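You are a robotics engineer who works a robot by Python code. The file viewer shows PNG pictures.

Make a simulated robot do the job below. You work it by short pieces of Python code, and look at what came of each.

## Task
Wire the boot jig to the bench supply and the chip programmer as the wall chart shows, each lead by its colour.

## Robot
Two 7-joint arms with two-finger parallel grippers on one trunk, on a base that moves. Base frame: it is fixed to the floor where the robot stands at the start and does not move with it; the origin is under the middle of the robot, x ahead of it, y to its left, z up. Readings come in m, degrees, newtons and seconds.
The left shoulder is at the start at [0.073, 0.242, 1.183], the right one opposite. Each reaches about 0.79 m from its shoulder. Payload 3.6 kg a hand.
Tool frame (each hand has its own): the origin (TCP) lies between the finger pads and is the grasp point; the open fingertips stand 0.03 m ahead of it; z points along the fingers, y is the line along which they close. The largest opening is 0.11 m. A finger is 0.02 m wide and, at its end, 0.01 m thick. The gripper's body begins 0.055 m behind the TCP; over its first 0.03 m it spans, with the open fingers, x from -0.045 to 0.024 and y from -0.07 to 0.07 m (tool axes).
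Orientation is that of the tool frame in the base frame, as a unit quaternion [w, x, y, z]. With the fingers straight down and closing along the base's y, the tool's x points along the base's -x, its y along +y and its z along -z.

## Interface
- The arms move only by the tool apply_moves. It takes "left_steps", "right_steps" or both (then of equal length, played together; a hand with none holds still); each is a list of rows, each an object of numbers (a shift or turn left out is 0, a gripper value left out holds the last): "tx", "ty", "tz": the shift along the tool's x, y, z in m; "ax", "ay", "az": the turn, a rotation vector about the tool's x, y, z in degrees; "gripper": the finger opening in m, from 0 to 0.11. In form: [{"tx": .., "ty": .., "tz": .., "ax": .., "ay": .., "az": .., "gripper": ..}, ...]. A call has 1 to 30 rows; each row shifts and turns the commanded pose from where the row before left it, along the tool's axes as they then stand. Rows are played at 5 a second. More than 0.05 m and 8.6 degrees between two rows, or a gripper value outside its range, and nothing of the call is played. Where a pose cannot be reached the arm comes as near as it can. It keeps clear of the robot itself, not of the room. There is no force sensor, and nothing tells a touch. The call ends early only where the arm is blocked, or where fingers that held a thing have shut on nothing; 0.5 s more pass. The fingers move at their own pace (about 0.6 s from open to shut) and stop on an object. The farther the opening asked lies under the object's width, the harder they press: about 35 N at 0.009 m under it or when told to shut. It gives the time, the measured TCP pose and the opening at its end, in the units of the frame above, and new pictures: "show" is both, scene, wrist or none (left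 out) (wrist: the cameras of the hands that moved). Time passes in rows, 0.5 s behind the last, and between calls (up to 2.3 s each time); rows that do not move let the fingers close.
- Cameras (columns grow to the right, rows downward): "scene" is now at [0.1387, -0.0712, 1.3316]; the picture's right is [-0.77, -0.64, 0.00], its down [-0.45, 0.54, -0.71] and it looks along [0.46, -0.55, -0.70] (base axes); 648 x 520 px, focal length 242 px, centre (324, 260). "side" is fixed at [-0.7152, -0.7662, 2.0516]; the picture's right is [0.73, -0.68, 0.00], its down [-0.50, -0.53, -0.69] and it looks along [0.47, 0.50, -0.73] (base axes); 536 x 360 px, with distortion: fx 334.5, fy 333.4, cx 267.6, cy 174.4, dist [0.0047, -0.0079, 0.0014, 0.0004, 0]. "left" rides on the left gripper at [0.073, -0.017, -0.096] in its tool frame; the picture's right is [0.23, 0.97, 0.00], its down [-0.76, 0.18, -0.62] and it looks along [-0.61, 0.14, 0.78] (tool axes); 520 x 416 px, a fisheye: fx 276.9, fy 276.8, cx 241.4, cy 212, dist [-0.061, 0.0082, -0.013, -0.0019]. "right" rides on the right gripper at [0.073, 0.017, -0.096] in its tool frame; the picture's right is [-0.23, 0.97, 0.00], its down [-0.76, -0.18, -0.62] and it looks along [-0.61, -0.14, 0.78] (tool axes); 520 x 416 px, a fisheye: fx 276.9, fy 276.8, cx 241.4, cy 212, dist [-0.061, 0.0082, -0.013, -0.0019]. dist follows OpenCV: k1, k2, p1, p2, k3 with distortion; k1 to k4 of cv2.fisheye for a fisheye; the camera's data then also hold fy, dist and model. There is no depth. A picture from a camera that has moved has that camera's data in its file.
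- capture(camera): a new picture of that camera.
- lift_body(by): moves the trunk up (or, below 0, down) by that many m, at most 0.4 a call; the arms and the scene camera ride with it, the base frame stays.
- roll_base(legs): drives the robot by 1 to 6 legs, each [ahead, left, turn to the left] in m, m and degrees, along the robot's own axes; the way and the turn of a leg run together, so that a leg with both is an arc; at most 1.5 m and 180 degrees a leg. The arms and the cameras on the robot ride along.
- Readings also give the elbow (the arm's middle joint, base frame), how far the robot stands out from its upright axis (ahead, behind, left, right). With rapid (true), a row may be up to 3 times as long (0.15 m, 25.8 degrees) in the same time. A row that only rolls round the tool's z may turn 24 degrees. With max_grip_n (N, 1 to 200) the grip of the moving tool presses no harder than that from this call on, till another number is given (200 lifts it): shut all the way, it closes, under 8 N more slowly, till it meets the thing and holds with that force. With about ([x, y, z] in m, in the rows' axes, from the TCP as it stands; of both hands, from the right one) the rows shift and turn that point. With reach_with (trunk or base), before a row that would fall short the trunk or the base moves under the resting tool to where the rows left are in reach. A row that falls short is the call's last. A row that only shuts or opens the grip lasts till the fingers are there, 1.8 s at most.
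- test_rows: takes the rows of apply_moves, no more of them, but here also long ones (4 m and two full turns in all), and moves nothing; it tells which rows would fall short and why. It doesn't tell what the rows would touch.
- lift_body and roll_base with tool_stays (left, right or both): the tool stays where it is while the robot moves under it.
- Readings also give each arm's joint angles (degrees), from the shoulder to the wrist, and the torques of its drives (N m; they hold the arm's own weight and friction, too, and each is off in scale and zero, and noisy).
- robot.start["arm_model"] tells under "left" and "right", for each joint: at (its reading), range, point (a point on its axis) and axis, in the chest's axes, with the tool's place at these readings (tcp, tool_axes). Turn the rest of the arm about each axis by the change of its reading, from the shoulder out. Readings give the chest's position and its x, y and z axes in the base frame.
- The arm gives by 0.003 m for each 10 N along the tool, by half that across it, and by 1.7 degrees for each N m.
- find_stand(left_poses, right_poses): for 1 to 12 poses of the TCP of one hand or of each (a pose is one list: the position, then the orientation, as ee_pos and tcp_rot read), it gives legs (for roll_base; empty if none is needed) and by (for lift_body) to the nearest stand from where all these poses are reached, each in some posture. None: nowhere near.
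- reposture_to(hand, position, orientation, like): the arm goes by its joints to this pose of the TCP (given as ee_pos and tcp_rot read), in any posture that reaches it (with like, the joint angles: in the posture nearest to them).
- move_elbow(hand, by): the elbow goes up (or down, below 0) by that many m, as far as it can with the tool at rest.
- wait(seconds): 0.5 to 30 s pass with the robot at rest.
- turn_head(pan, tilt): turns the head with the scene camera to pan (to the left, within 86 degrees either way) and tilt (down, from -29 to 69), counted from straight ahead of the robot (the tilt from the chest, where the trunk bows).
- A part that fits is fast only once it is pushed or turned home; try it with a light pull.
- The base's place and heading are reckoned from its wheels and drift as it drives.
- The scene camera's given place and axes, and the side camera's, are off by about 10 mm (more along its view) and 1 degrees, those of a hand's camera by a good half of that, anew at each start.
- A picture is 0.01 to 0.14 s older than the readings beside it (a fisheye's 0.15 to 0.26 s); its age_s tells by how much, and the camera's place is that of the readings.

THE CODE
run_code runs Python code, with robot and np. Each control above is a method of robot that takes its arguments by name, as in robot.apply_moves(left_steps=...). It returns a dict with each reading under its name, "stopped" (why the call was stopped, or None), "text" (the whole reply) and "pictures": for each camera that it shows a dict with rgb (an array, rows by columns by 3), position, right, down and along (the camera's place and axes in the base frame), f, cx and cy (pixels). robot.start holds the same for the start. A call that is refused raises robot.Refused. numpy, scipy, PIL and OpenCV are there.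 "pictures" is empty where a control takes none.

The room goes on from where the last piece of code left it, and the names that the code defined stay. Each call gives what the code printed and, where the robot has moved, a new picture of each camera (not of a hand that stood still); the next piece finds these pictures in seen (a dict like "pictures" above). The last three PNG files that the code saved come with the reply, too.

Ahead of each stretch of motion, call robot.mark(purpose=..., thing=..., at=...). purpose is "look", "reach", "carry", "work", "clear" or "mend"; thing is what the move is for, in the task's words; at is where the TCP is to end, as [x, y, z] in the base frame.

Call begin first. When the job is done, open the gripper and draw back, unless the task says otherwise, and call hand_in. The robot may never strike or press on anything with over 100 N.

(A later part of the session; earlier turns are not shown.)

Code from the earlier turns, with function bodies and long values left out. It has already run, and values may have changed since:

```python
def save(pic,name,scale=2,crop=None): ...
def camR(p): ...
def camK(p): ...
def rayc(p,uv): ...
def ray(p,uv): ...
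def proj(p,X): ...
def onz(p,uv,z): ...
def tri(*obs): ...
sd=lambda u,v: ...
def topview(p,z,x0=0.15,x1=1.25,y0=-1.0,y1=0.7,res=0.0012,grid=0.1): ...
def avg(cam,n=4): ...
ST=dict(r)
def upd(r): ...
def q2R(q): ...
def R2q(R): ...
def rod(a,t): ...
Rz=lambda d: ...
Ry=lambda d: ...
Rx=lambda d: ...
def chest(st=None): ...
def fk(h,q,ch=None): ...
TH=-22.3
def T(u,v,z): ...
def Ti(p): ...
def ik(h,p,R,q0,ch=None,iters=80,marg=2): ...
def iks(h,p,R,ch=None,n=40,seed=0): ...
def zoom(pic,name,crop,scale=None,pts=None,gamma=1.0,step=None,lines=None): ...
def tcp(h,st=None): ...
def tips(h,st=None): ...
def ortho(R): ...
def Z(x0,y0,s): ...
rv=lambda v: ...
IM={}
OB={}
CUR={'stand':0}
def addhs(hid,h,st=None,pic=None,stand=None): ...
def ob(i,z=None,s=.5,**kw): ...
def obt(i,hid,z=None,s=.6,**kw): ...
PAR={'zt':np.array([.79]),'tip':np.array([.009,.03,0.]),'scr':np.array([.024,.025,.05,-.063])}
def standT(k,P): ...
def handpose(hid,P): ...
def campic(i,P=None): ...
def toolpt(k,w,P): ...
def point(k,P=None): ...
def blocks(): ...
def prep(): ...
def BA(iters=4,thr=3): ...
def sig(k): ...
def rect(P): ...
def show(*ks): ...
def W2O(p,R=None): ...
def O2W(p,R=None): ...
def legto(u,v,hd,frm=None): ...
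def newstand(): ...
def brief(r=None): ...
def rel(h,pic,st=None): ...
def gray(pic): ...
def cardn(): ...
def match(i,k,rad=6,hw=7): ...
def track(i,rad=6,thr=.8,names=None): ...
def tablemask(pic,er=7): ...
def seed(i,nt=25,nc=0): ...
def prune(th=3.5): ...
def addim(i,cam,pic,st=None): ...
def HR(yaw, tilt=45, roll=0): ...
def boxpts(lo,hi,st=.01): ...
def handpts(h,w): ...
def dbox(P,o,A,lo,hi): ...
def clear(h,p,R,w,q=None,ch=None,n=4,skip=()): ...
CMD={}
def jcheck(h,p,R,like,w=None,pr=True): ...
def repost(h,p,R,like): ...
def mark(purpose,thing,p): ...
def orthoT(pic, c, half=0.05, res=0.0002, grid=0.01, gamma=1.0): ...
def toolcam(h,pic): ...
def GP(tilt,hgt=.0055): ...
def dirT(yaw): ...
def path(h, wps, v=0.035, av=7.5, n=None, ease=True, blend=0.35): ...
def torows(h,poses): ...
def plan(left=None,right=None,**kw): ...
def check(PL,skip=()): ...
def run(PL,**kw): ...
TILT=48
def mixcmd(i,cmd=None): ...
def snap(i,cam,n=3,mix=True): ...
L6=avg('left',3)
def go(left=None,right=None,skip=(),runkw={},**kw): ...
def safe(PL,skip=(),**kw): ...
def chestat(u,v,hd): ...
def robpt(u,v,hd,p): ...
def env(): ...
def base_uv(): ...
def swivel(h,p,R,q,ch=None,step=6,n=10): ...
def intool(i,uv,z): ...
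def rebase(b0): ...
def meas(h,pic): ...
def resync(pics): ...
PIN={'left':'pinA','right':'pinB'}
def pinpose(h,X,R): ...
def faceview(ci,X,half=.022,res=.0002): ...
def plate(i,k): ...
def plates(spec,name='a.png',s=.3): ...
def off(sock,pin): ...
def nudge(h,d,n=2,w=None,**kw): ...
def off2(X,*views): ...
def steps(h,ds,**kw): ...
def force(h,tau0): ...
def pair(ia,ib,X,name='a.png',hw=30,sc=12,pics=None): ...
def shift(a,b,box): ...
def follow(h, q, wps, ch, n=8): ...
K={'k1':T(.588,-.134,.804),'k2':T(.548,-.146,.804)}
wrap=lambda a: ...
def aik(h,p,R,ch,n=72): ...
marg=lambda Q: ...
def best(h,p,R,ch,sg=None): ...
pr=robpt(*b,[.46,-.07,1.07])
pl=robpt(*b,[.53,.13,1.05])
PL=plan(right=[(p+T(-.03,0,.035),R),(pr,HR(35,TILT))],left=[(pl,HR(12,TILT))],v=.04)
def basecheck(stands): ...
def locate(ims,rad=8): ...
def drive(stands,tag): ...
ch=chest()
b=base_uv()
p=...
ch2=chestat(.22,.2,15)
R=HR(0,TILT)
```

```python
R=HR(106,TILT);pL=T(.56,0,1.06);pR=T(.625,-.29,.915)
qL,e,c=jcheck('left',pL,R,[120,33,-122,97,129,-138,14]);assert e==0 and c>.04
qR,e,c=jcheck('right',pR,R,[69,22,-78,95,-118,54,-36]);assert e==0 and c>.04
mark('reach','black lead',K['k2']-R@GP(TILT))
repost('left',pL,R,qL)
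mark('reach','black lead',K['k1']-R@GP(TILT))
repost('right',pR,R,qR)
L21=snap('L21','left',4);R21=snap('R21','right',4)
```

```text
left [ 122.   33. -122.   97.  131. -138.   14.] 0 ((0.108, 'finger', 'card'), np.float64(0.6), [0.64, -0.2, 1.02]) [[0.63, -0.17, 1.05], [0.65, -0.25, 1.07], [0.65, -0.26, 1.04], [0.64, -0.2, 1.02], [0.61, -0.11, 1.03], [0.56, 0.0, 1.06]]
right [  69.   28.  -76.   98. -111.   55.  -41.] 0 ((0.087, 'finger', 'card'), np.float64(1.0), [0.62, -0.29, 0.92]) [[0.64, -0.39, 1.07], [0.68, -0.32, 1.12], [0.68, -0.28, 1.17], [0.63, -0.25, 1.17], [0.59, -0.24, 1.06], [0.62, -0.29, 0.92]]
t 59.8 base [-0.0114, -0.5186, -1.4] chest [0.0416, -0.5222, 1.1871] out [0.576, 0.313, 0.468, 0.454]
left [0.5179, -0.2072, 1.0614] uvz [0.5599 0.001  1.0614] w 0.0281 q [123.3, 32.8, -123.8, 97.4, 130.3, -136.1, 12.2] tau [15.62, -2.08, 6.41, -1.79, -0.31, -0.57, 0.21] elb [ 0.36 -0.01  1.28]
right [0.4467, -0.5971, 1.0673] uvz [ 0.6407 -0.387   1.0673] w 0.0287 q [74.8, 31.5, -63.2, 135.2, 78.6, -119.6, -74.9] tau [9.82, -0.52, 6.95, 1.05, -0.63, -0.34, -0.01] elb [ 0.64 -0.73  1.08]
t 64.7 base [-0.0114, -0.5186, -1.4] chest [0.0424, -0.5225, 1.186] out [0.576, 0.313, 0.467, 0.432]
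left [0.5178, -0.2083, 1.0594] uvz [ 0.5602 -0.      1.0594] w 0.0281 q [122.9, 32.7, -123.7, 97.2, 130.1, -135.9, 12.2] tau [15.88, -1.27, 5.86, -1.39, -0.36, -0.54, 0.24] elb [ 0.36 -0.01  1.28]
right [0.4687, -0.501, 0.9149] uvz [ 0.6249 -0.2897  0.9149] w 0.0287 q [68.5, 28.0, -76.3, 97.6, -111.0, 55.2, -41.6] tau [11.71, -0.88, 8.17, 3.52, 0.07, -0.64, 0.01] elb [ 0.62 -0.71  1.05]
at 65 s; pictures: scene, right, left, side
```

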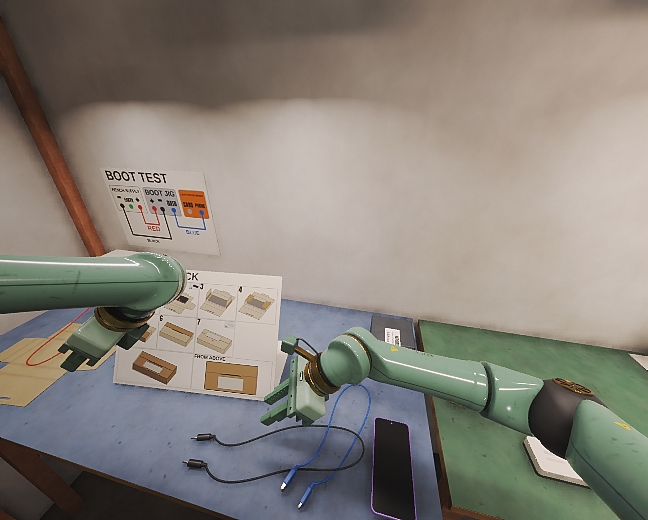

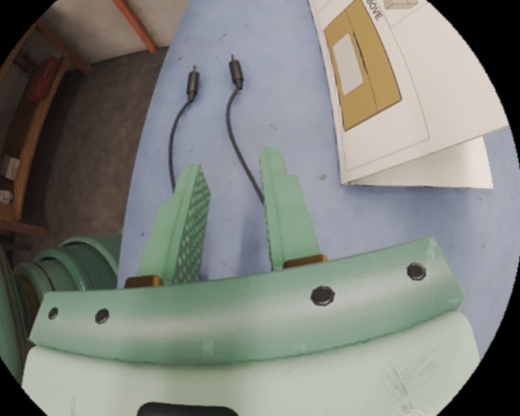

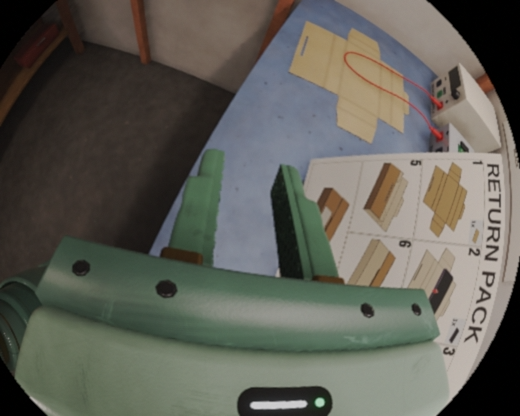

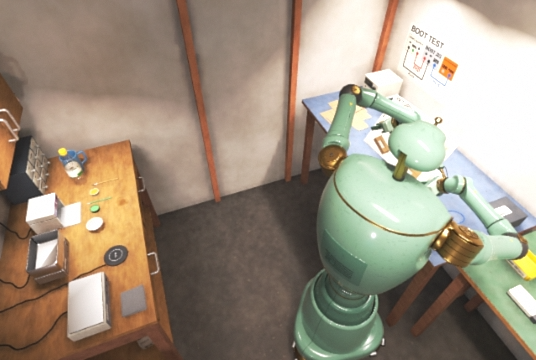

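```python
locate(['L21','R21'],6);zt=PAR['zt'][0]
def grasp_pose(c,yaw,tilt=TILT,back=.0065,over=.002):
    R=HR(yaw,tilt);g=T(c[0],c[1],PAR['zt'][0]+over)-back*dirT(yaw);return g-R@np.array([-.01,0,.03]),R
pg,R=grasp_pose((.588,-.134),106)
go(right=[(pg+[0,0,.022]-.012*dirT(106),R,.028)],v=.028)
R22=snap('R22','right',4);locate(['R22'],7);print(Ti(handpose('R22',PAR)[0]-O2W(CMD['right'][0])))
save(np.hstack([orthoT(campic(i),(.568,-.14,PAR['zt'][0]+.0065),gamma=.7) for i in('R22','R21','R20')]),'a.png',1)
```

```text
L21 tracked 33 median shift [-1.1213 -1.3142]
R21 tracked 12 median shift [-2.3826 -0.5634]
chi2 1692.9 obs 975 zt 0.7982 +- 0.0007
pruned 9
L21 tracked 27 median shift [-0.0786  0.1035]
R21 tracked 12 median shift [ 0.03   -0.0039]
chi2 1207.5 obs 970 zt 0.7983 +- 0.0007
pruned 4
chi2 986.9 obs 966 zt 0.7984 +- 0.0007
stand [ 0.0006 -0.0025 -0.0038] [ 0.188 -0.486 20.681]
right 7 rows; q [  65.    3.  -79.   69. -113.   49.  -45.] err 0 [((0.024, 6), ('finger', 'table')), ((0.039, 6), ('body', 'card')), ((0.052, 6), ('body', 'foot')), ((0.055, 6), ('body', 'table')), ((0.067, 5), ('finger', 'card'))]
every row is in reach
t 66.5 base [-0.0114, -0.5186, -1.4] chest [0.0425, -0.5224, 1.186] out [0.576, 0.313, 0.467, 0.303]
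left [0.5179, -0.2082, 1.0594] uvz [0.5615 0.0004 1.0594] w 0.0281 q [122.9, 32.7, -123.7, 97.2, 130.1, -135.9, 12.2] tau [15.49, -1.48, 5.47, -1.31, -0.4, -0.51, 0.22] elb [ 0.36 -0.    1.28]
right [0.4908, -0.3762, 0.8514] uvz [ 0.5996 -0.1655  0.8514] w 0.0287 q [65.6, 3.4, -79.4, 69.1, -112.1, 48.9, -45.8] tau [12.23, -2.89, 6.87, 4.9, 0.1, -0.78, 0.01] elb [ 0.58 -0.58  1.02]
right err uvz mm [2.2 1.3 1.5] deg [0.28 0.04 0.08]
R22 tracked 7 median shift [ 0.0218 -0.5508]
chi2 1012.5 obs 973 zt 0.7983 +- 0.0007
pruned 0
R22 tracked 7 median shift [-0.0109 -0.1033]
chi2 1011.7 obs 973 zt 0.7983 +- 0.0007
pruned 0
chi2 1011.7 obs 973 zt 0.7983 +- 0.0007
stand [ 0.0007 -0.0029 -0.0034] [ 0.188 -0.487 20.703]
[ 0.0011 -0.0003  0.002 ]
at 66 s; pictures: scene, right, side, a.png
```

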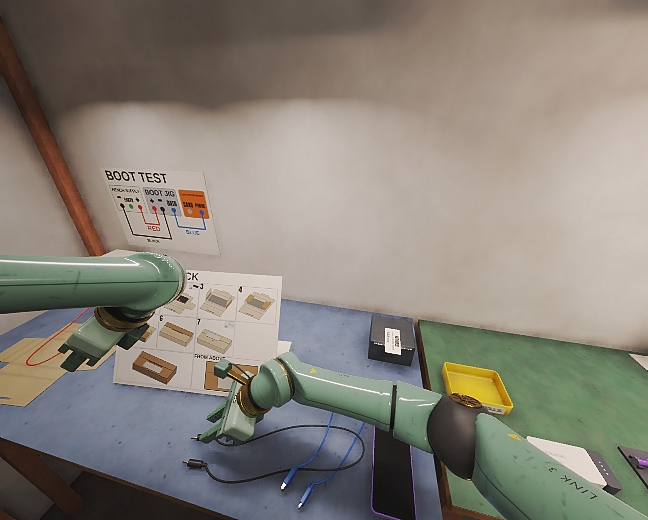

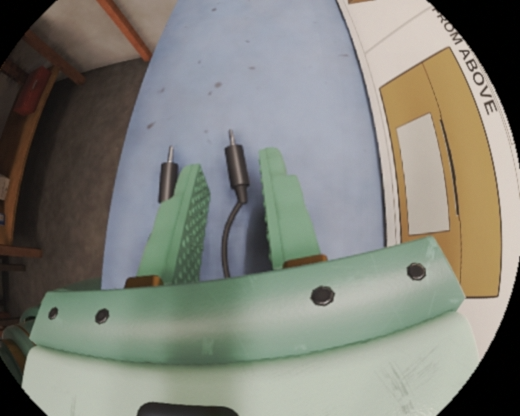

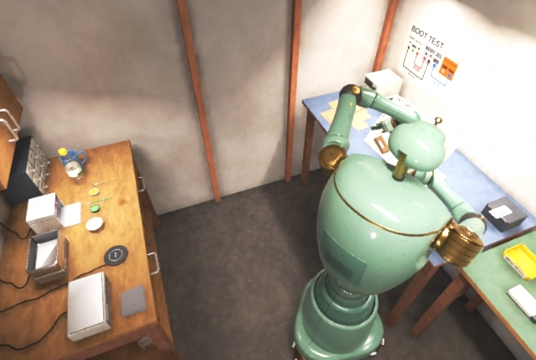

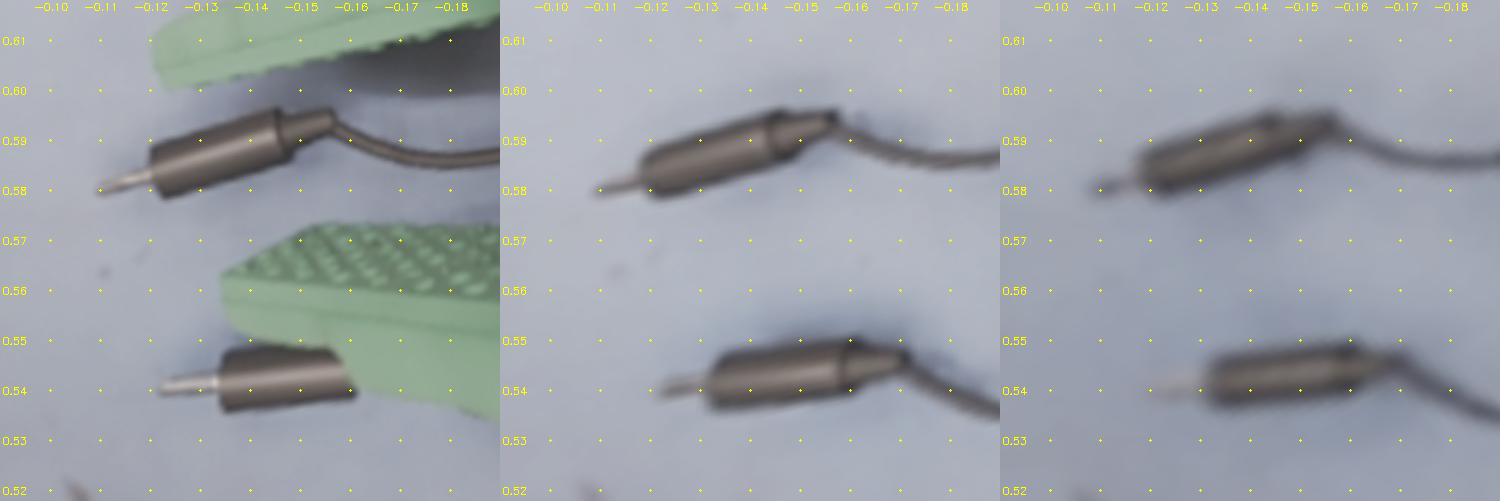

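```python
def lowc(i):
    p5,R5=handpose(i,PAR);return (p5+R5@[-.01,0,.03])[2]-PAR['zt'][0]
print(lowc('L5'),lowc('R8'));OVER=(lowc('L5')+lowc('R8'))/2+.0003
def down_close(h,i,pg,R):
    o=handpose(i,PAR)[0]-O2W(CMD[h][0]);p=pg-.7*o
    PL=plan(**{h:[(p,R)]},v=.012);PL[h]+=[PL[h][-1],(*PL[h][-1][:2],0.0)];return safe(PL)
pg,R=grasp_pose((.5872,-.1345),106.8,over=OVER)
down_close('right','R22',pg,R)
R23=snap('R23','right',4,mix=False);seed('R22',10);locate(['R23'],6);print('low corner',lowc('R23'))
zoom(R23,'b.png',(180,110,280,220),8,gamma=.7)
```

```text
0.0006911831146669822 0.001024019226705697
right 6 rows; q [  63.   -0.  -80.   62. -110.   47.  -51.] err 0 [((-0.0, 3), ('finger', 'table')), ((0.029, 3), ('body', 'card')), ((0.031, 3), ('body', 'foot')), ((0.031, 3), ('body', 'table')), ((0.06, 3), ('finger', 'card'))]
every row is in reach
t 68.1 base [-0.0114, -0.5186, -1.4] chest [0.0419, -0.5227, 1.1861] out [0.576, 0.313, 0.467, 0.298]
left [0.5174, -0.2085, 1.0596] uvz [ 0.5612 -0.0003  1.0596] w 0.0281 q [122.9, 32.7, -123.7, 97.2, 130.1, -135.9, 12.2] tau [15.75, -1.48, 6.14, -1.59, -0.39, -0.49, 0.21] elb [ 0.36 -0.01  1.28]
right [0.4883, -0.3653, 0.8283] uvz [ 0.5933 -0.1566  0.8283] w 0.0098 q [63.5, -0.1, -79.5, 62.5, -109.8, 47.1, -51.2] tau [9.71, -2.66, 4.56, 3.18, -0.16, -0.46, -0.05] elb [ 0.57 -0.57  1.01]
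right err uvz mm [ 0.4 -1.1  2.7] deg [-0.04  0.05  0.01]
R22 seeded 3
R23 tracked 9 median shift [-1.681  -1.3374]
chi2 1031.5 obs 985 zt 0.7984 +- 0.0007
pruned 0
R23 tracked 9 median shift [-0.0815 -0.0329]
chi2 1030.8 obs 985 zt 0.7984 +- 0.0007
pruned 0
chi2 1030.8 obs 985 zt 0.7984 +- 0.0007
stand [ 0.0009 -0.0032 -0.0034] [ 0.188 -0.487 20.707]
low corner 0.0013371363342767895
at 68 s; pictures: scene, right, side, b.png
```

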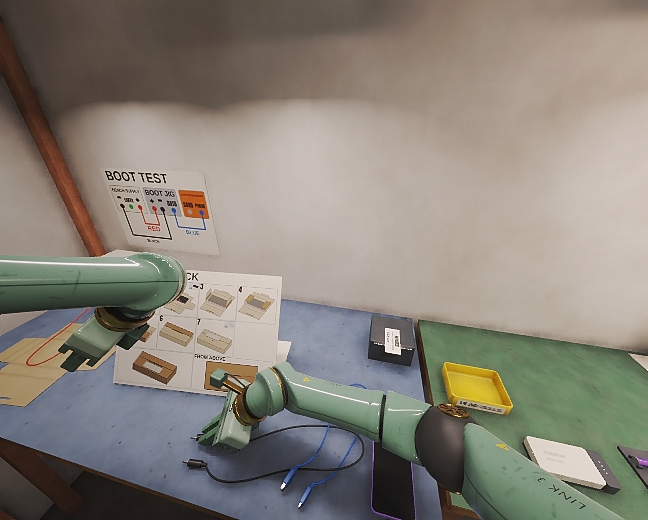

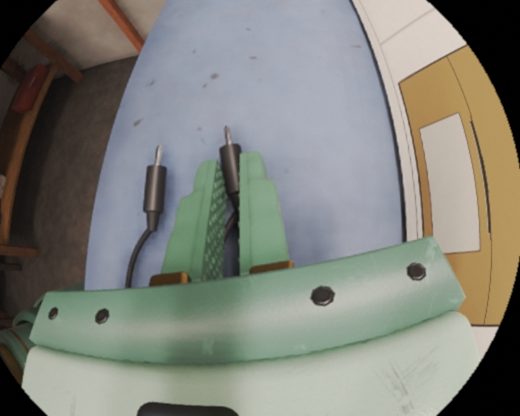

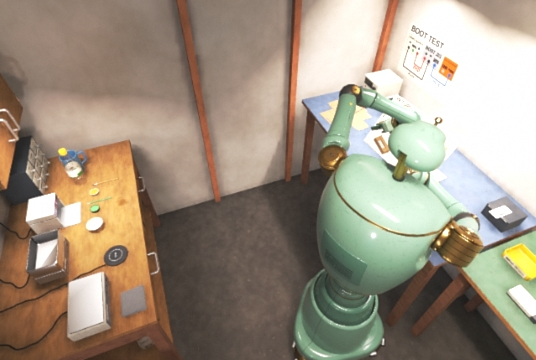

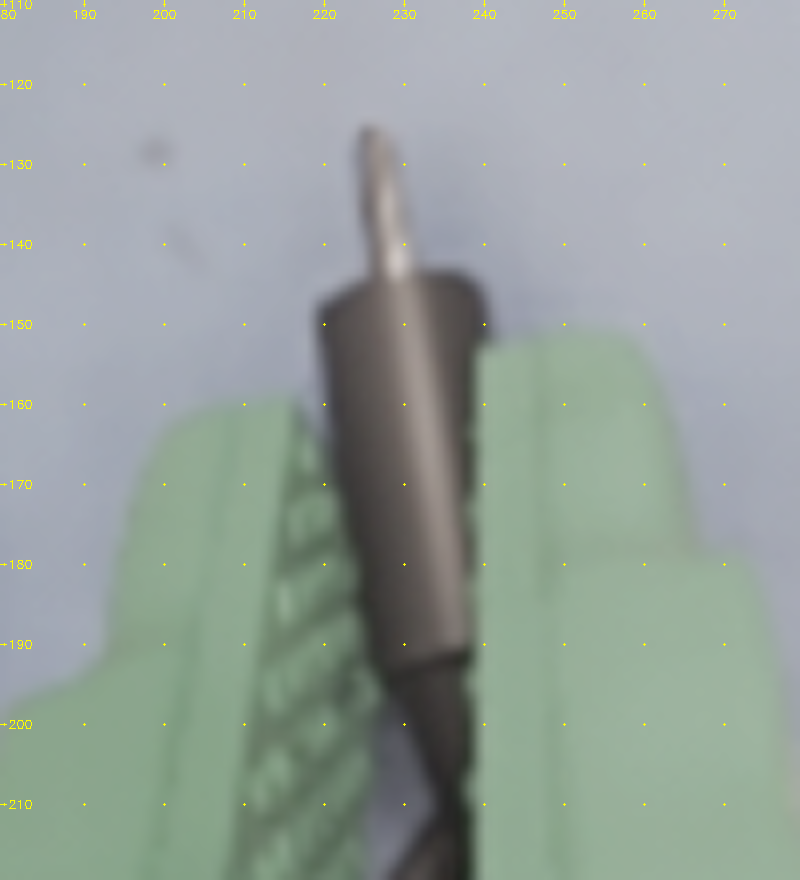

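```python
uvD=Z(180,110,8)(372,126);PAR['t_pinD']=intool('R23',uvD,PAR['zt'][0]+.006);print(PAR['t_pinD'],point('@R8:pinB')[2]-PAR['zt'],point('@L5:pinA')[2]-PAR['zt'])
b=base_uv();pr=robpt(*b,[.50,-.11,1.13]);Rr=HR(b[2]+5,TILT+4)
mark('carry','black lead',pr)
go(right=[(pg+T(0,-.005,.05),R),(T(.62,-.27,.98),HR(95,TILT))],v=.04)
qR,e,c=jcheck('right',pr,Rr,[75,28,-52,127,95,-145,-55]);assert e==0 and c>.04
repost('right',pr,Rr,qR)
R24=snap('R24','right',3);P24=snap('P24','scene',3)
zoom(R24,'b.png',(180,110,280,220),6,gamma=.7)
```

```text
[ 0.0173 -0.0002  0.0533] [0.0069] [0.0069]
right 7 rows; q [  75.   26.  -76.  106. -126.   59.  -14.] err 0 [((0.017, 0), ('finger', 'table')), ((0.037, 0), ('body', 'card')), ((0.046, 0), ('body', 'foot')), ((0.047, 0), ('body', 'table')), ((0.074, 0), ('finger', 'foot'))]
every row is in reach
t 69.9 base [-0.0114, -0.5186, -1.4] chest [0.0425, -0.5223, 1.186] out [0.576, 0.313, 0.467, 0.418]
left [0.5178, -0.2081, 1.0593] uvz [0.5617 0.0001 1.0593] w 0.0281 q [122.9, 32.7, -123.7, 97.2, 130.1, -135.9, 12.2] tau [15.66, -1.69, 5.88, -1.08, -0.35, -0.52, 0.17] elb [ 0.36 -0.01  1.28]
right [0.4707, -0.4793, 0.9806] uvz [ 0.6201 -0.2689  0.9806] w 0.0098 q [75.2, 26.2, -75.6, 105.6, -125.9, 59.3, -14.7] tau [11.66, -1.34, 8.64, 2.47, -0.01, -0.79, -0.04] elb [ 0.63 -0.69  1.08]
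right err uvz mm [0.1 1.1 0.6] deg [ 0.2  -0.03  0.07]
right [  74.   26.  -51.  130.   90. -145.  -61.] 0 ((0.125, 'finger', 'card'), np.float64(0.0), [0.62, -0.27, 0.98]) [[0.62, -0.27, 0.98], [0.57, -0.23, 1.14], [0.62, -0.26, 1.26], [0.71, -0.3, 1.26], [0.73, -0.35, 1.18], [0.69, -0.41, 1.13]]
Traceback (most recent call last):
  File "code60", line 7, in <module>
    repost('right',pr,Rr,qR)
    ~~~~~~^^^^^^^^^^^^^^^^^^
  File "code18", line 10, in repost
    po,Ro=W2O(p,R);r=upd(robot.reposture_to(hand=h,position=[float(x) for x in po],orientation=R2q(Ro),like=[float(x) for x in like]));CMD[h]=(po,Ro);brief(r);return r
                         ~~~~~~~~~~~~~~~~~~^^^^^^^^^^^^^^^^^^^^^^^^^^^^^^^^^^^^^^^^^^^^^^^^^^^^^^^^^^^^^^^^^^^^^^^^^^^^^^^^^^^^^^^^^^
Refused: it found no way there; nothing moved
at 70 s; pictures: scene, right, side
```

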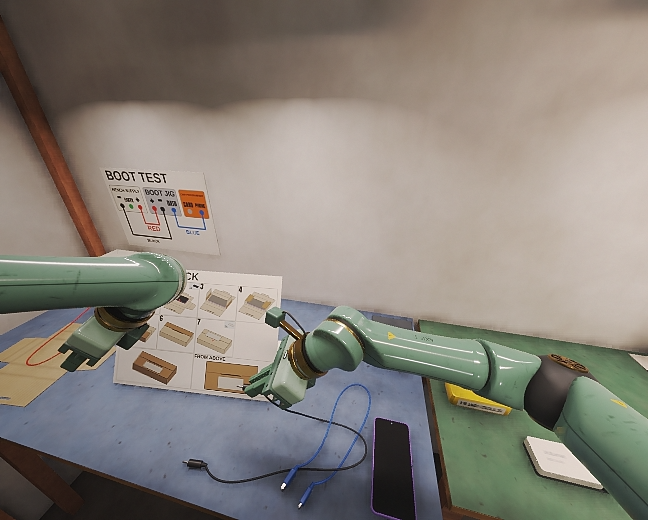

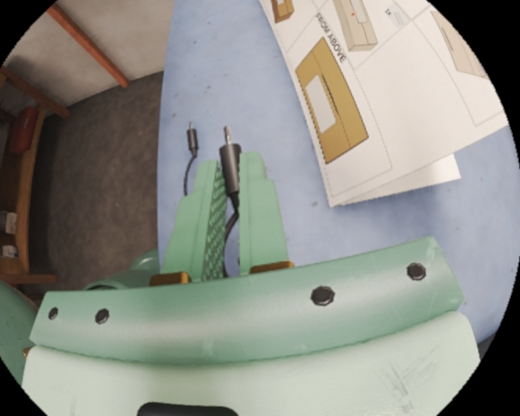

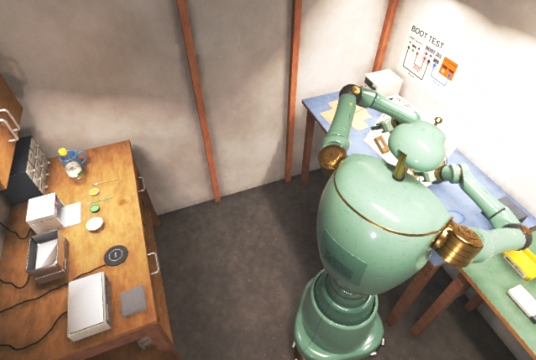

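```python
def dev(h,q0,q1,ch=None,n=11):
    P=np.array([fk(h,q0+(q1-q0)*s,ch)[0] for s in np.linspace(0,1,n)]);a,b_=P[0],P[-1];t=np.clip((P-a)@(b_-a)/((b_-a)@(b_-a)+1e-9),0,1)
    return np.linalg.norm(P-a-t[:,None]*(b_-a),axis=1).max(),min(a[2],b_[2])-P[:,2].min()
q0=np.array(ST['right_joint angles']);ch=chest();res=[]
for p in[(.50,-.11,1.13),(.50,-.11,1.07),(.53,-.15,1.10),(.53,-.2,1.03)]:
    for yaw in(0,15):
        pr=robpt(*b,p);Rr=HR(b[2]+yaw,TILT);Q,E=aik('right',*W2O(pr,Rr),ch,36)
        for q,e in zip(Q,E):
            if q[5]<0 and marg(q)>10 and q[0]>0 and e[2]<1.22:print(p,yaw,q.round(),e[2].round(2),np.round(dev('right',q0,q),3))
```

```text
(0.5, -0.11, 1.13) 0 [  82.   27.  -57.  126.  100. -149.  -48.] 1.12 [0.211 0.   ]
(0.5, -0.11, 1.13) 0 [  90.   31.  -66.  126.   97. -136.  -51.] 1.16 [0.209 0.   ]
(0.5, -0.11, 1.13) 0 [ 100.   34.  -76.  126.   94. -124.  -52.] 1.2 [0.206 0.   ]
(0.5, -0.11, 1.13) 15 [  68.   23.  -39.  128.   93. -144.  -77.] 1.05 [0.214 0.   ]
(0.5, -0.11, 1.13) 15 [  74.   29.  -47.  128.   91. -133.  -78.] 1.08 [0.208 0.   ]
(0.5, -0.11, 1.13) 15 [  82.   35.  -56.  128.   90. -122.  -78.] 1.12 [0.201 0.   ]
(0.5, -0.11, 1.13) 15 [  92.   39.  -67.  128.   88. -111.  -77.] 1.16 [0.195 0.   ]
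(0.5, -0.11, 1.13) 15 [ 102.   42.  -79.  128.   87. -101.  -77.] 1.21 [0.192 0.   ]
(0.5, -0.11, 1.07) 0 [  39.  -12.  -22.  128.   45. -152. -106.] 0.94 [0.287 0.   ]
(0.5, -0.11, 1.07) 0 [  64.   23.  -51.  128.   83. -149.  -58.] 1.03 [0.229 0.   ]
(0.5, -0.11, 1.07) 0 [  72.   28.  -60.  128.   83. -140.  -56.] 1.07 [0.223 0.   ]
(0.5, -0.11, 1.07) 0 [  81.   32.  -69.  128.   83. -131.  -54.] 1.11 [0.216 0.   ]
(0.5, -0.11, 1.07) 0 [  91.   34.  -80.  128.   82. -122.  -52.] 1.15 [0.21 0.  ]
(0.5, -0.11, 1.07) 0 [ 102.   35.  -91.  128.   82. -112.  -51.] 1.2 [0.207 0.   ]
(0.5, -0.11, 1.07) 15 [  40.   -6.  -18.  130.   63. -151. -112.] 0.93 [0.28 0.  ]
(0.5, -0.11, 1.07) 15 [  43.    2.  -22.  130.   69. -149. -103.] 0.94 [0.266 0.   ]
(0.5, -0.11, 1.07) 15 [  46.   10.  -28.  130.   73. -145.  -97.] 0.96 [0.253 0.   ]
(0.5, -0.11, 1.07) 15 [  51.   18.  -34.  130.   75. -139.  -92.] 0.98 [0.241 0.   ]
(0.5, -0.11, 1.07) 15 [  57.   24.  -41.  130.   76. -132.  -88.] 1.01 [0.23 0.  ]
(0.5, -0.11, 1.07) 15 [  64.   31.  -49.  130.   76. -124.  -85.] 1.04 [0.22 0.  ]
(0.5, -0.11, 1.07) 15 [  72.   36.  -58.  130.   76. -116.  -82.] 1.08 [0.21 0.  ]
(0.5, -0.11, 1.07) 15 [  82.   40.  -69.  130.   76. -107.  -79.] 1.12 [0.203 0.   ]
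(0.5, -0.11, 1.07) 15 [ 93.  42. -81. 130.  74. -98. -76.] 1.16 [0.197 0.   ]
(0.5, -0.11, 1.07) 15 [105.  42. -94. 130.  73. -90. -73.] 1.21 [0.19 0.  ]
(0.53, -0.15, 1.1) 0 [  63.   24.  -39.  124.   83. -146.  -71.] 1.03 [0.235 0.   ]
(0.53, -0.15, 1.1) 0 [  70.   30.  -48.  124.   84. -138.  -69.] 1.07 [0.226 0.   ]
(0.53, -0.15, 1.1) 0 [  78.   35.  -57.  124.   84. -128.  -68.] 1.1 [0.217 0.   ]
(0.53, -0.15, 1.1) 0 [  87.   39.  -68.  124.   83. -119.  -66.] 1.14 [0.208 0.   ]
(0.53, -0.15, 1.1) 0 [  98.   42.  -81.  124.   83. -110.  -65.] 1.19 [0.203 0.   ]
(0.53, -0.15, 1.1) 15 [  50.    8.  -17.  125.   79. -149. -104.] 0.97 [0.265 0.   ]
(0.53, -0.15, 1.1) 15 [  53.   16.  -23.  125.   80. -142. -100.] 0.99 [0.251 0.   ]
(0.53, -0.15, 1.1) 15 [  57.   24.  -29.  125.   81. -133.  -98.] 1.01 [0.238 0.   ]
(0.53, -0.15, 1.1) 15 [  62.   31.  -37.  125.   81. -125.  -96.] 1.04 [0.225 0.   ]
(0.53, -0.15, 1.1) 15 [  69.   37.  -46.  125.   81. -116.  -94.] 1.07 [0.213 0.   ]
(0.53, -0.15, 1.1) 15 [  78.   43.  -56.  125.   80. -106.  -92.] 1.11 [0.202 0.   ]
(0.53, -0.15, 1.1) 15 [ 88.  47. -69. 125.  80. -97. -90.] 1.15 [0.195 0.   ]
(0.53, -0.15, 1.1) 15 [101.  49. -83. 125.  78. -88. -88.] 1.19 [0.187 0.   ]
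(0.53, -0.2, 1.03) 0 [  34.   -6.   -6.  127.   40. -132. -131.] 0.91 [0.315 0.   ]
(0.53, -0.2, 1.03) 0 [  35.    3.  -11.  127.   48. -134. -120.] 0.92 [0.295 0.   ]
(0.53, -0.2, 1.03) 0 [  37.   11.  -16.  127.   54. -133. -111.] 0.93 [0.277 0.   ]
(0.53, -0.2, 1.03) 0 [  40.   19.  -22.  127.   58. -131. -103.] 0.94 [0.259 0.   ]
(0.53, -0.2, 1.03) 0 [  44.   27.  -28.  127.   62. -127.  -96.] 0.97 [0.243 0.   ]
(0.53, -0.2, 1.03) 0 [  49.   34.  -36.  127.   64. -122.  -90.] 0.99 [0.23 0.  ]
(0.53, -0.2, 1.03) 0 [  56.   41.  -45.  127.   66. -116.  -85.] 1.03 [0.218 0.   ]
(0.53, -0.2, 1.03) 0 [  65.   46.  -57.  127.   67. -110.  -80.] 1.07 [0.206 0.   ]
(0.53, -0.2, 1.03) 0 [  77.   50.  -71.  127.   67. -103.  -76.] 1.11 [0.193 0.   ]
(0.53, -0.2, 1.03) 0 [ 90.  52. -86. 127.  66. -96. -72.] 1.15 [0.179 0.   ]
(0.53, -0.2, 1.03) 0 [ 104.   51. -102.  127.   66.  -88.  -67.] 1.2 [0.163 0.   ]
(0.53, -0.2, 1.03) 15 [  34.   -1.   -1.  127.   59. -133. -138.] 0.91 [0.312 0.   ]
(0.53, -0.2, 1.03) 15 [  35.    8.   -6.  127.   63. -130. -131.] 0.92 [0.291 0.   ]
(0.53, -0.2, 1.03) 15 [  36.   16.  -11.  127.   66. -125. -125.] 0.93 [0.271 0.   ]
(0.53, -0.2, 1.03) 15 [  38.   25.  -17.  127.   67. -119. -120.] 0.95 [0.252 0.   ]
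(0.53, -0.2, 1.03) 15 [  42.   33.  -24.  127.   68. -112. -116.] 0.97 [0.236 0.   ]
(0.53, -0.2, 1.03) 15 [  47.   40.  -32.  127.   68. -105. -112.] 1.0 [0.221 0.   ]
(0.53, -0.2, 1.03) 15 [  54.   47.  -42.  127.   68.  -97. -107.] 1.04 [0.206 0.   ]
(0.53, -0.2, 1.03) 15 [  64.   53.  -55.  127.   67.  -90. -103.] 1.08 [0.191 0.   ]
(0.53, -0.2, 1.03) 15 [ 77.  57. -71. 127.  66. -82. -99.] 1.12 [0.176 0.   ]
(0.53, -0.2, 1.03) 15 [ 93.  58. -89. 127.  64. -74. -95.] 1.17 [0.158 0.   ]
(0.53, -0.2, 1.03) 15 [ 109.   57. -108.  127.   61.  -66.  -89.] 1.21 [0.139 0.   ]
(0.53, -0.2, 1.03) 15 [  34.  -10.    4.  127.   54. -135. -146.] 0.92 [0.335 0.   ]
at 70 s; pictures: none, as the robot has not moved
```

```python
pr=robpt(*b,[.52,-.18,1.05]);Rr=HR(b[2]+10,TILT)
qR,e,c=jcheck('right',pr,Rr,[92,52,-85,128,68,-86,-83]);print(dev('right',q0,qR));assert e==0 and c>.04
repost('right',pr,Rr,qR)
R24=snap('R24','right',3);P24=snap('P24','scene',3)
save(np.hstack([orthoT(campic(i),(.55,-.14,PAR['zt'][0]+.0068),gamma=.7) for i in('R23','P20','P24')]),'a.png',1)
zoom(R24,'b.png',(180,110,280,220),6,gamma=.7)
```

```text
right [ 93.  53. -85. 129.  69. -88. -83.] 0 ((0.125, 'finger', 'card'), np.float64(0.0), [0.62, -0.27, 0.98]) [[0.62, -0.27, 0.98], [0.58, -0.26, 1.07], [0.61, -0.28, 1.16], [0.69, -0.31, 1.18], [0.75, -0.38, 1.13], [0.74, -0.47, 1.05]]
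(np.float64(0.18051030198082715), np.float64(0.0))
Traceback (most recent call last):
  File "code62", line 4, in <module>
    repost('right',pr,Rr,qR)
    ~~~~~~^^^^^^^^^^^^^^^^^^
  File "code18", line 10, in repost
    po,Ro=W2O(p,R);r=upd(robot.reposture_to(hand=h,position=[float(x) for x in po],orientation=R2q(Ro),like=[float(x) for x in like]));CMD[h]=(po,Ro);brief(r);return r
                         ~~~~~~~~~~~~~~~~~~^^^^^^^^^^^^^^^^^^^^^^^^^^^^^^^^^^^^^^^^^^^^^^^^^^^^^^^^^^^^^^^^^^^^^^^^^^^^^^^^^^^^^^^^^^
Refused: it found no way there; nothing moved
at 70 s; pictures: scene, side
```

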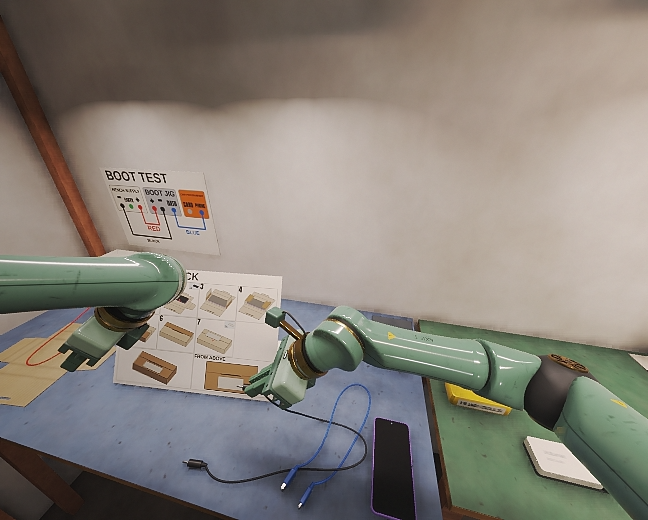

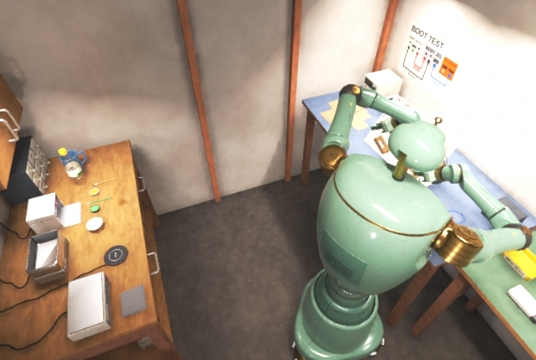

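```python
PIN['right']='pinD';R0_=HR(0,TILT)
for st in[(.22,.2,15),(.22,.26,10),(.22,.2,25),(.24,.3,0),(.24,.3,20)]:
    Q,E=aik('right',*W2O(*pinpose('right',point('jM'),R0_)),chestat(*st),48);print(st)
    for q,e in zip(Q,E):
        if q[5]>0 and q[4]<0:print('   ',q.round(),Ti(e).round(2))
```

```text
(0.22, 0.2, 15)
    [  92.   -0. -120.   67. -161.   77.   88.] [0.64 0.09 1.13]
    [  95.   -2. -126.   67. -155.   74.   92.] [0.64 0.1  1.15]
    [  98.   -5. -132.   67. -149.   70.   97.] [0.63 0.12 1.16]
    [ 101.   -8. -138.   67. -143.   66.  101.] [0.63 0.13 1.17]
    [ 103.  -11. -144.   67. -137.   61.  106.] [0.62 0.14 1.18]
(0.22, 0.26, 10)
    [  93.    3. -121.   74. -163.   75.   89.] [0.63 0.1  1.14]
    [  97.    1. -128.   74. -157.   71.   94.] [0.63 0.11 1.16]
    [ 100.   -2. -134.   74. -152.   67.  100.] [0.63 0.13 1.17]
    [ 103.   -5. -140.   74. -147.   63.  105.] [0.63 0.14 1.18]
    [ 106.   -9. -145.   74. -142.   58.  110.] [0.62 0.16 1.2 ]
(0.22, 0.2, 25)
    [  98.   12. -127.   82. -161.   81.   98.] [0.68 0.11 1.16]
    [ 101.    9. -134.   82. -155.   76.  104.] [0.68 0.12 1.18]
    [ 105.    6. -140.   82. -150.   72.  109.] [0.67 0.14 1.19]
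    [ 108.    2. -146.   82. -145.   67.  114.] [0.66 0.15 1.21]
(0.24, 0.3, 0)
    [  94.   -4. -124.   73. -160.   70.   90.] [0.62 0.11 1.14]
    [  98.   -7. -130.   73. -155.   66.   95.] [0.62 0.12 1.16]
    [ 101.  -10. -135.   73. -151.   62.  101.] [0.61 0.14 1.18]
    [ 104.  -13. -141.   73. -146.   58.  106.] [0.61 0.15 1.19]
    [ 107.  -17. -146.   73. -141.   54.  111.] [0.6  0.17 1.2 ]
(0.24, 0.3, 20)
    [ 109.   12. -145.   98. -160.   72.  118.] [0.69 0.16 1.22]
at 70 s; pictures: none, as the robot has not moved
```

```python
st2=(.22,.22,15);ch2=chestat(*st2)
pr=robpt(*b,[.50,-.12,1.13]);Rr=HR(b[2]+8,TILT)
Q,E=aik('right',*W2O(pr,Rr),chest(),36)
for q,e in zip(Q,E):
    if q[5]>0 and q[4]<0 and q[0]>0:
        print(q.round(),e[2].round(2),np.round(dev('right',q0,q),3),[np.round(x,3) if i else x.round() for i,x in enumerate(follow('right',q,[pinpose('right',T(.80,.32,.95),HR(4,TILT)),pinpose('right',point('jM'),R0_)],ch2))])
```

```text
[ 102.   40.  -78.  129. -162.  110.   42.] 1.2 [0.013 0.   ] [array([  92.,    4., -119.,   72., -163.,   79.,   88.]), np.float64(0.001), np.int64(0), np.int64(79)]
[ 113.   41.  -90.  129. -153.   99.   52.] 1.25 [0.01 0.  ] [array([  92.,    4., -119.,   72., -163.,   79.,   88.]), np.float64(0.0), np.int64(0), np.int64(79)]
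[ 125.   40. -103.  129. -146.   89.   62.] 1.29 [0.007 0.   ] [array([  92.,    4., -119.,   72., -163.,   79.,   88.]), np.int64(0), np.int64(0), np.int64(79)]
[ 135.   37. -114.  129. -140.   79.   70.] 1.33 [0.007 0.   ] [array([  95.,    2., -124.,   72., -159.,   76.,   92.]), np.int64(0), np.int64(4), np.int64(76)]
[ 145.   33. -125.  129. -135.   68.   79.] 1.37 [0.016 0.   ] [array([  99.,   -2., -133.,   72., -151.,   70.,   99.]), np.int64(0), np.int64(12), np.int64(70)]
[ 152.   27. -134.  129. -131.   58.   87.] 1.4 [0.026 0.   ] [array([ 103.,   -6., -140.,   72., -144.,   65.,  105.]), np.int64(0), np.int64(7), np.int64(61)]
[ 159.   21. -141.  129. -129.   48.   96.] 1.43 [0.039 0.   ] [array([ 106.,   -9., -147.,   72., -138.,   60.,  111.]), np.int64(0), np.int64(0), np.int64(52)]
at 70 s; pictures: none, as the robot has not moved
```

```python
qR,e,c=jcheck('right',pr,Rr,[142,34,-122,129,-136,71,77]);assert e==0 and c>.04
mark('carry','black lead',pr)
repost('right',pr,Rr,qR)
R24=snap('R24','right',3);P24=snap('P24','scene',3)
save(np.hstack([orthoT(campic(i),(.55,-.14,PAR['zt'][0]+.0068),gamma=.7) for i in('R23','P20','P24')]),'a.png',1)
zoom(R24,'b.png',(180,110,280,220),6,gamma=.7)
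```

```text
right [ 142.   34. -122.  129. -137.   71.   77.] 0 ((0.125, 'finger', 'card'), np.float64(0.0), [0.62, -0.27, 0.98]) [[0.62, -0.27, 0.98], [0.63, -0.28, 1.01], [0.64, -0.31, 1.03], [0.66, -0.34, 1.06], [0.68, -0.38, 1.09], [0.7, -0.42, 1.13]]
t 72.6 base [-0.0114, -0.5186, -1.4] chest [0.0427, -0.5225, 1.1857] out [0.577, 0.313, 0.467, 0.473]
left [0.5179, -0.2083, 1.0593] uvz [ 0.5618 -0.0001  1.0593] w 0.0281 q [123.0, 32.7, -123.7, 97.2, 130.2, -136.0, 12.2] tau [15.88, -1.74, 5.86, -2.1, -0.42, -0.5, 0.14] elb [ 0.36 -0.    1.28]
right [0.4857, -0.6512, 1.13] uvz [ 0.6987 -0.4225  1.13  ] w 0.0098 q [140.5, 35.1, -120.0, 128.4, -137.2, 73.3, 74.3] tau [9.63, -1.58, 7.15, -4.35, -0.61, -0.24, -0.05] elb [ 0.59 -0.76  1.35]
at 73 s; pictures: scene, right, side, a.png, b.png
```

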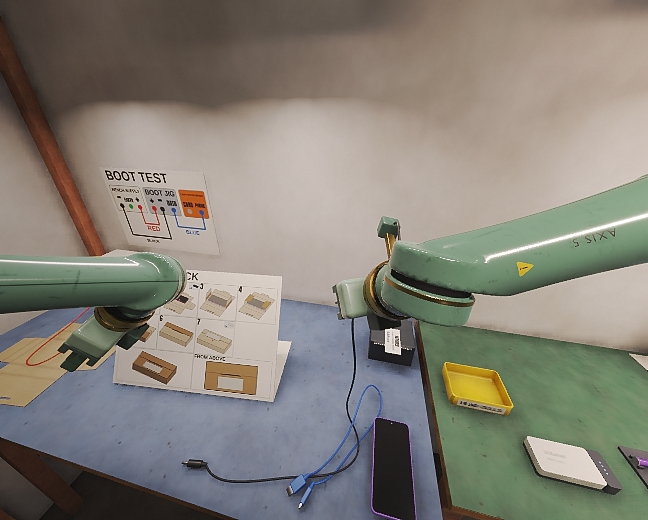

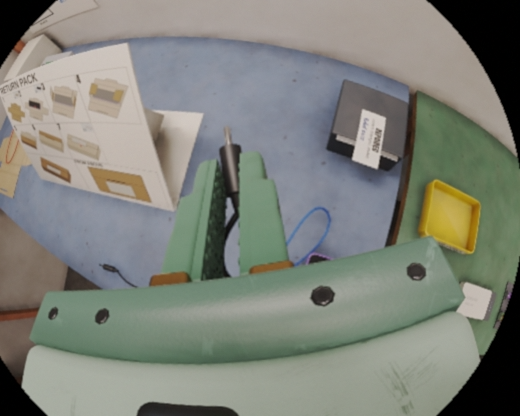

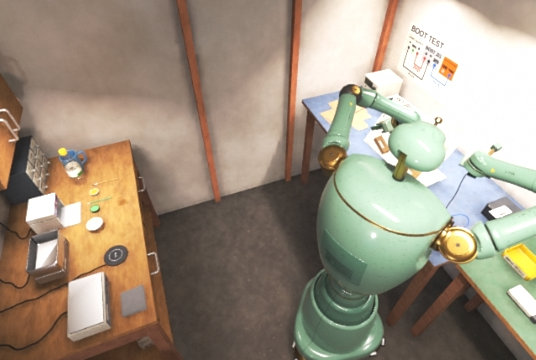

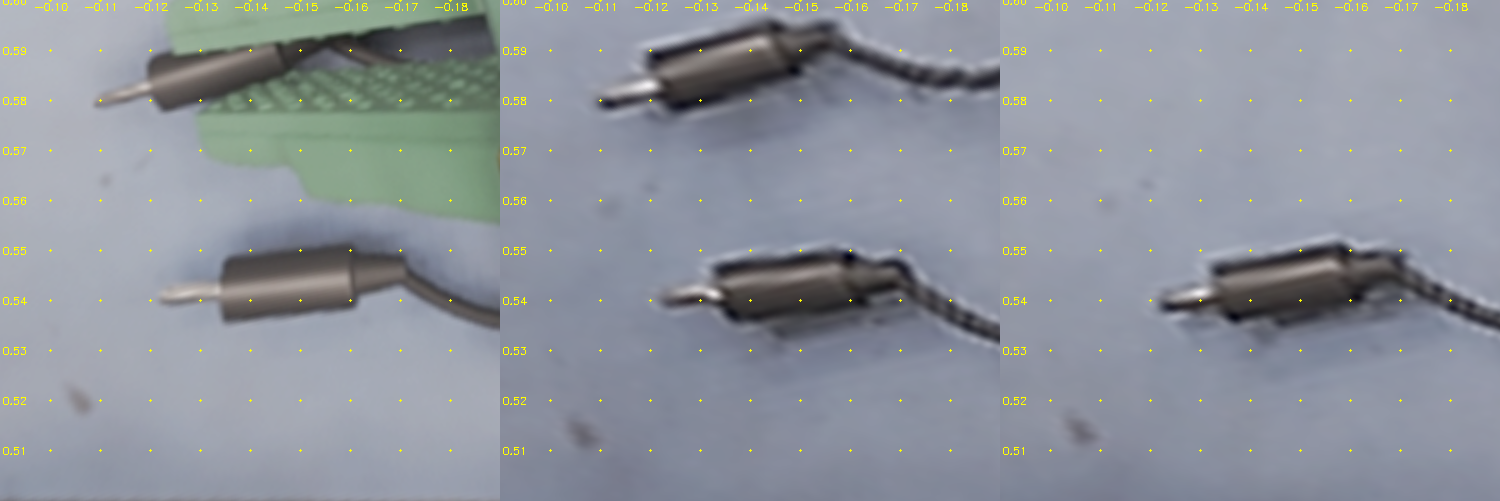

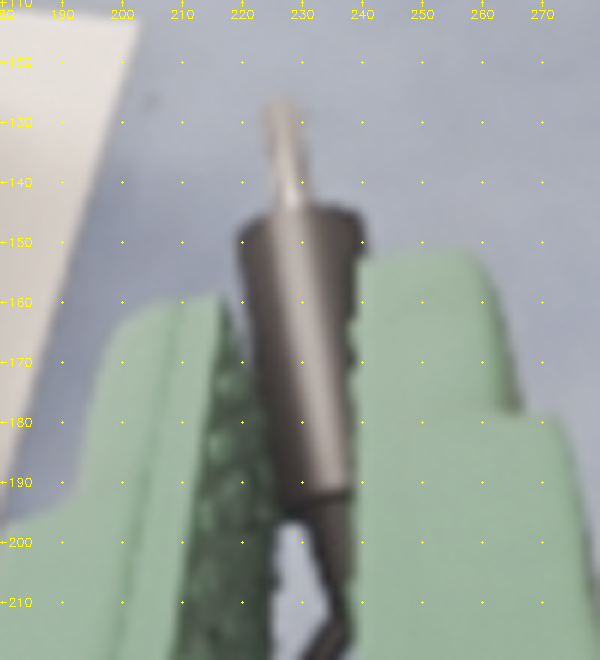

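```python
P24=avg('scene',8)
zoom(P24,'a.png',(265,375,395,515),7);zoom(IM['P20']['pic'],'b.png',(265,375,395,515),7);zoom(L6,'c.png',(300,130,460,300),6)
```

```text
at 73 s; pictures: a.png, b.png, c.png
```

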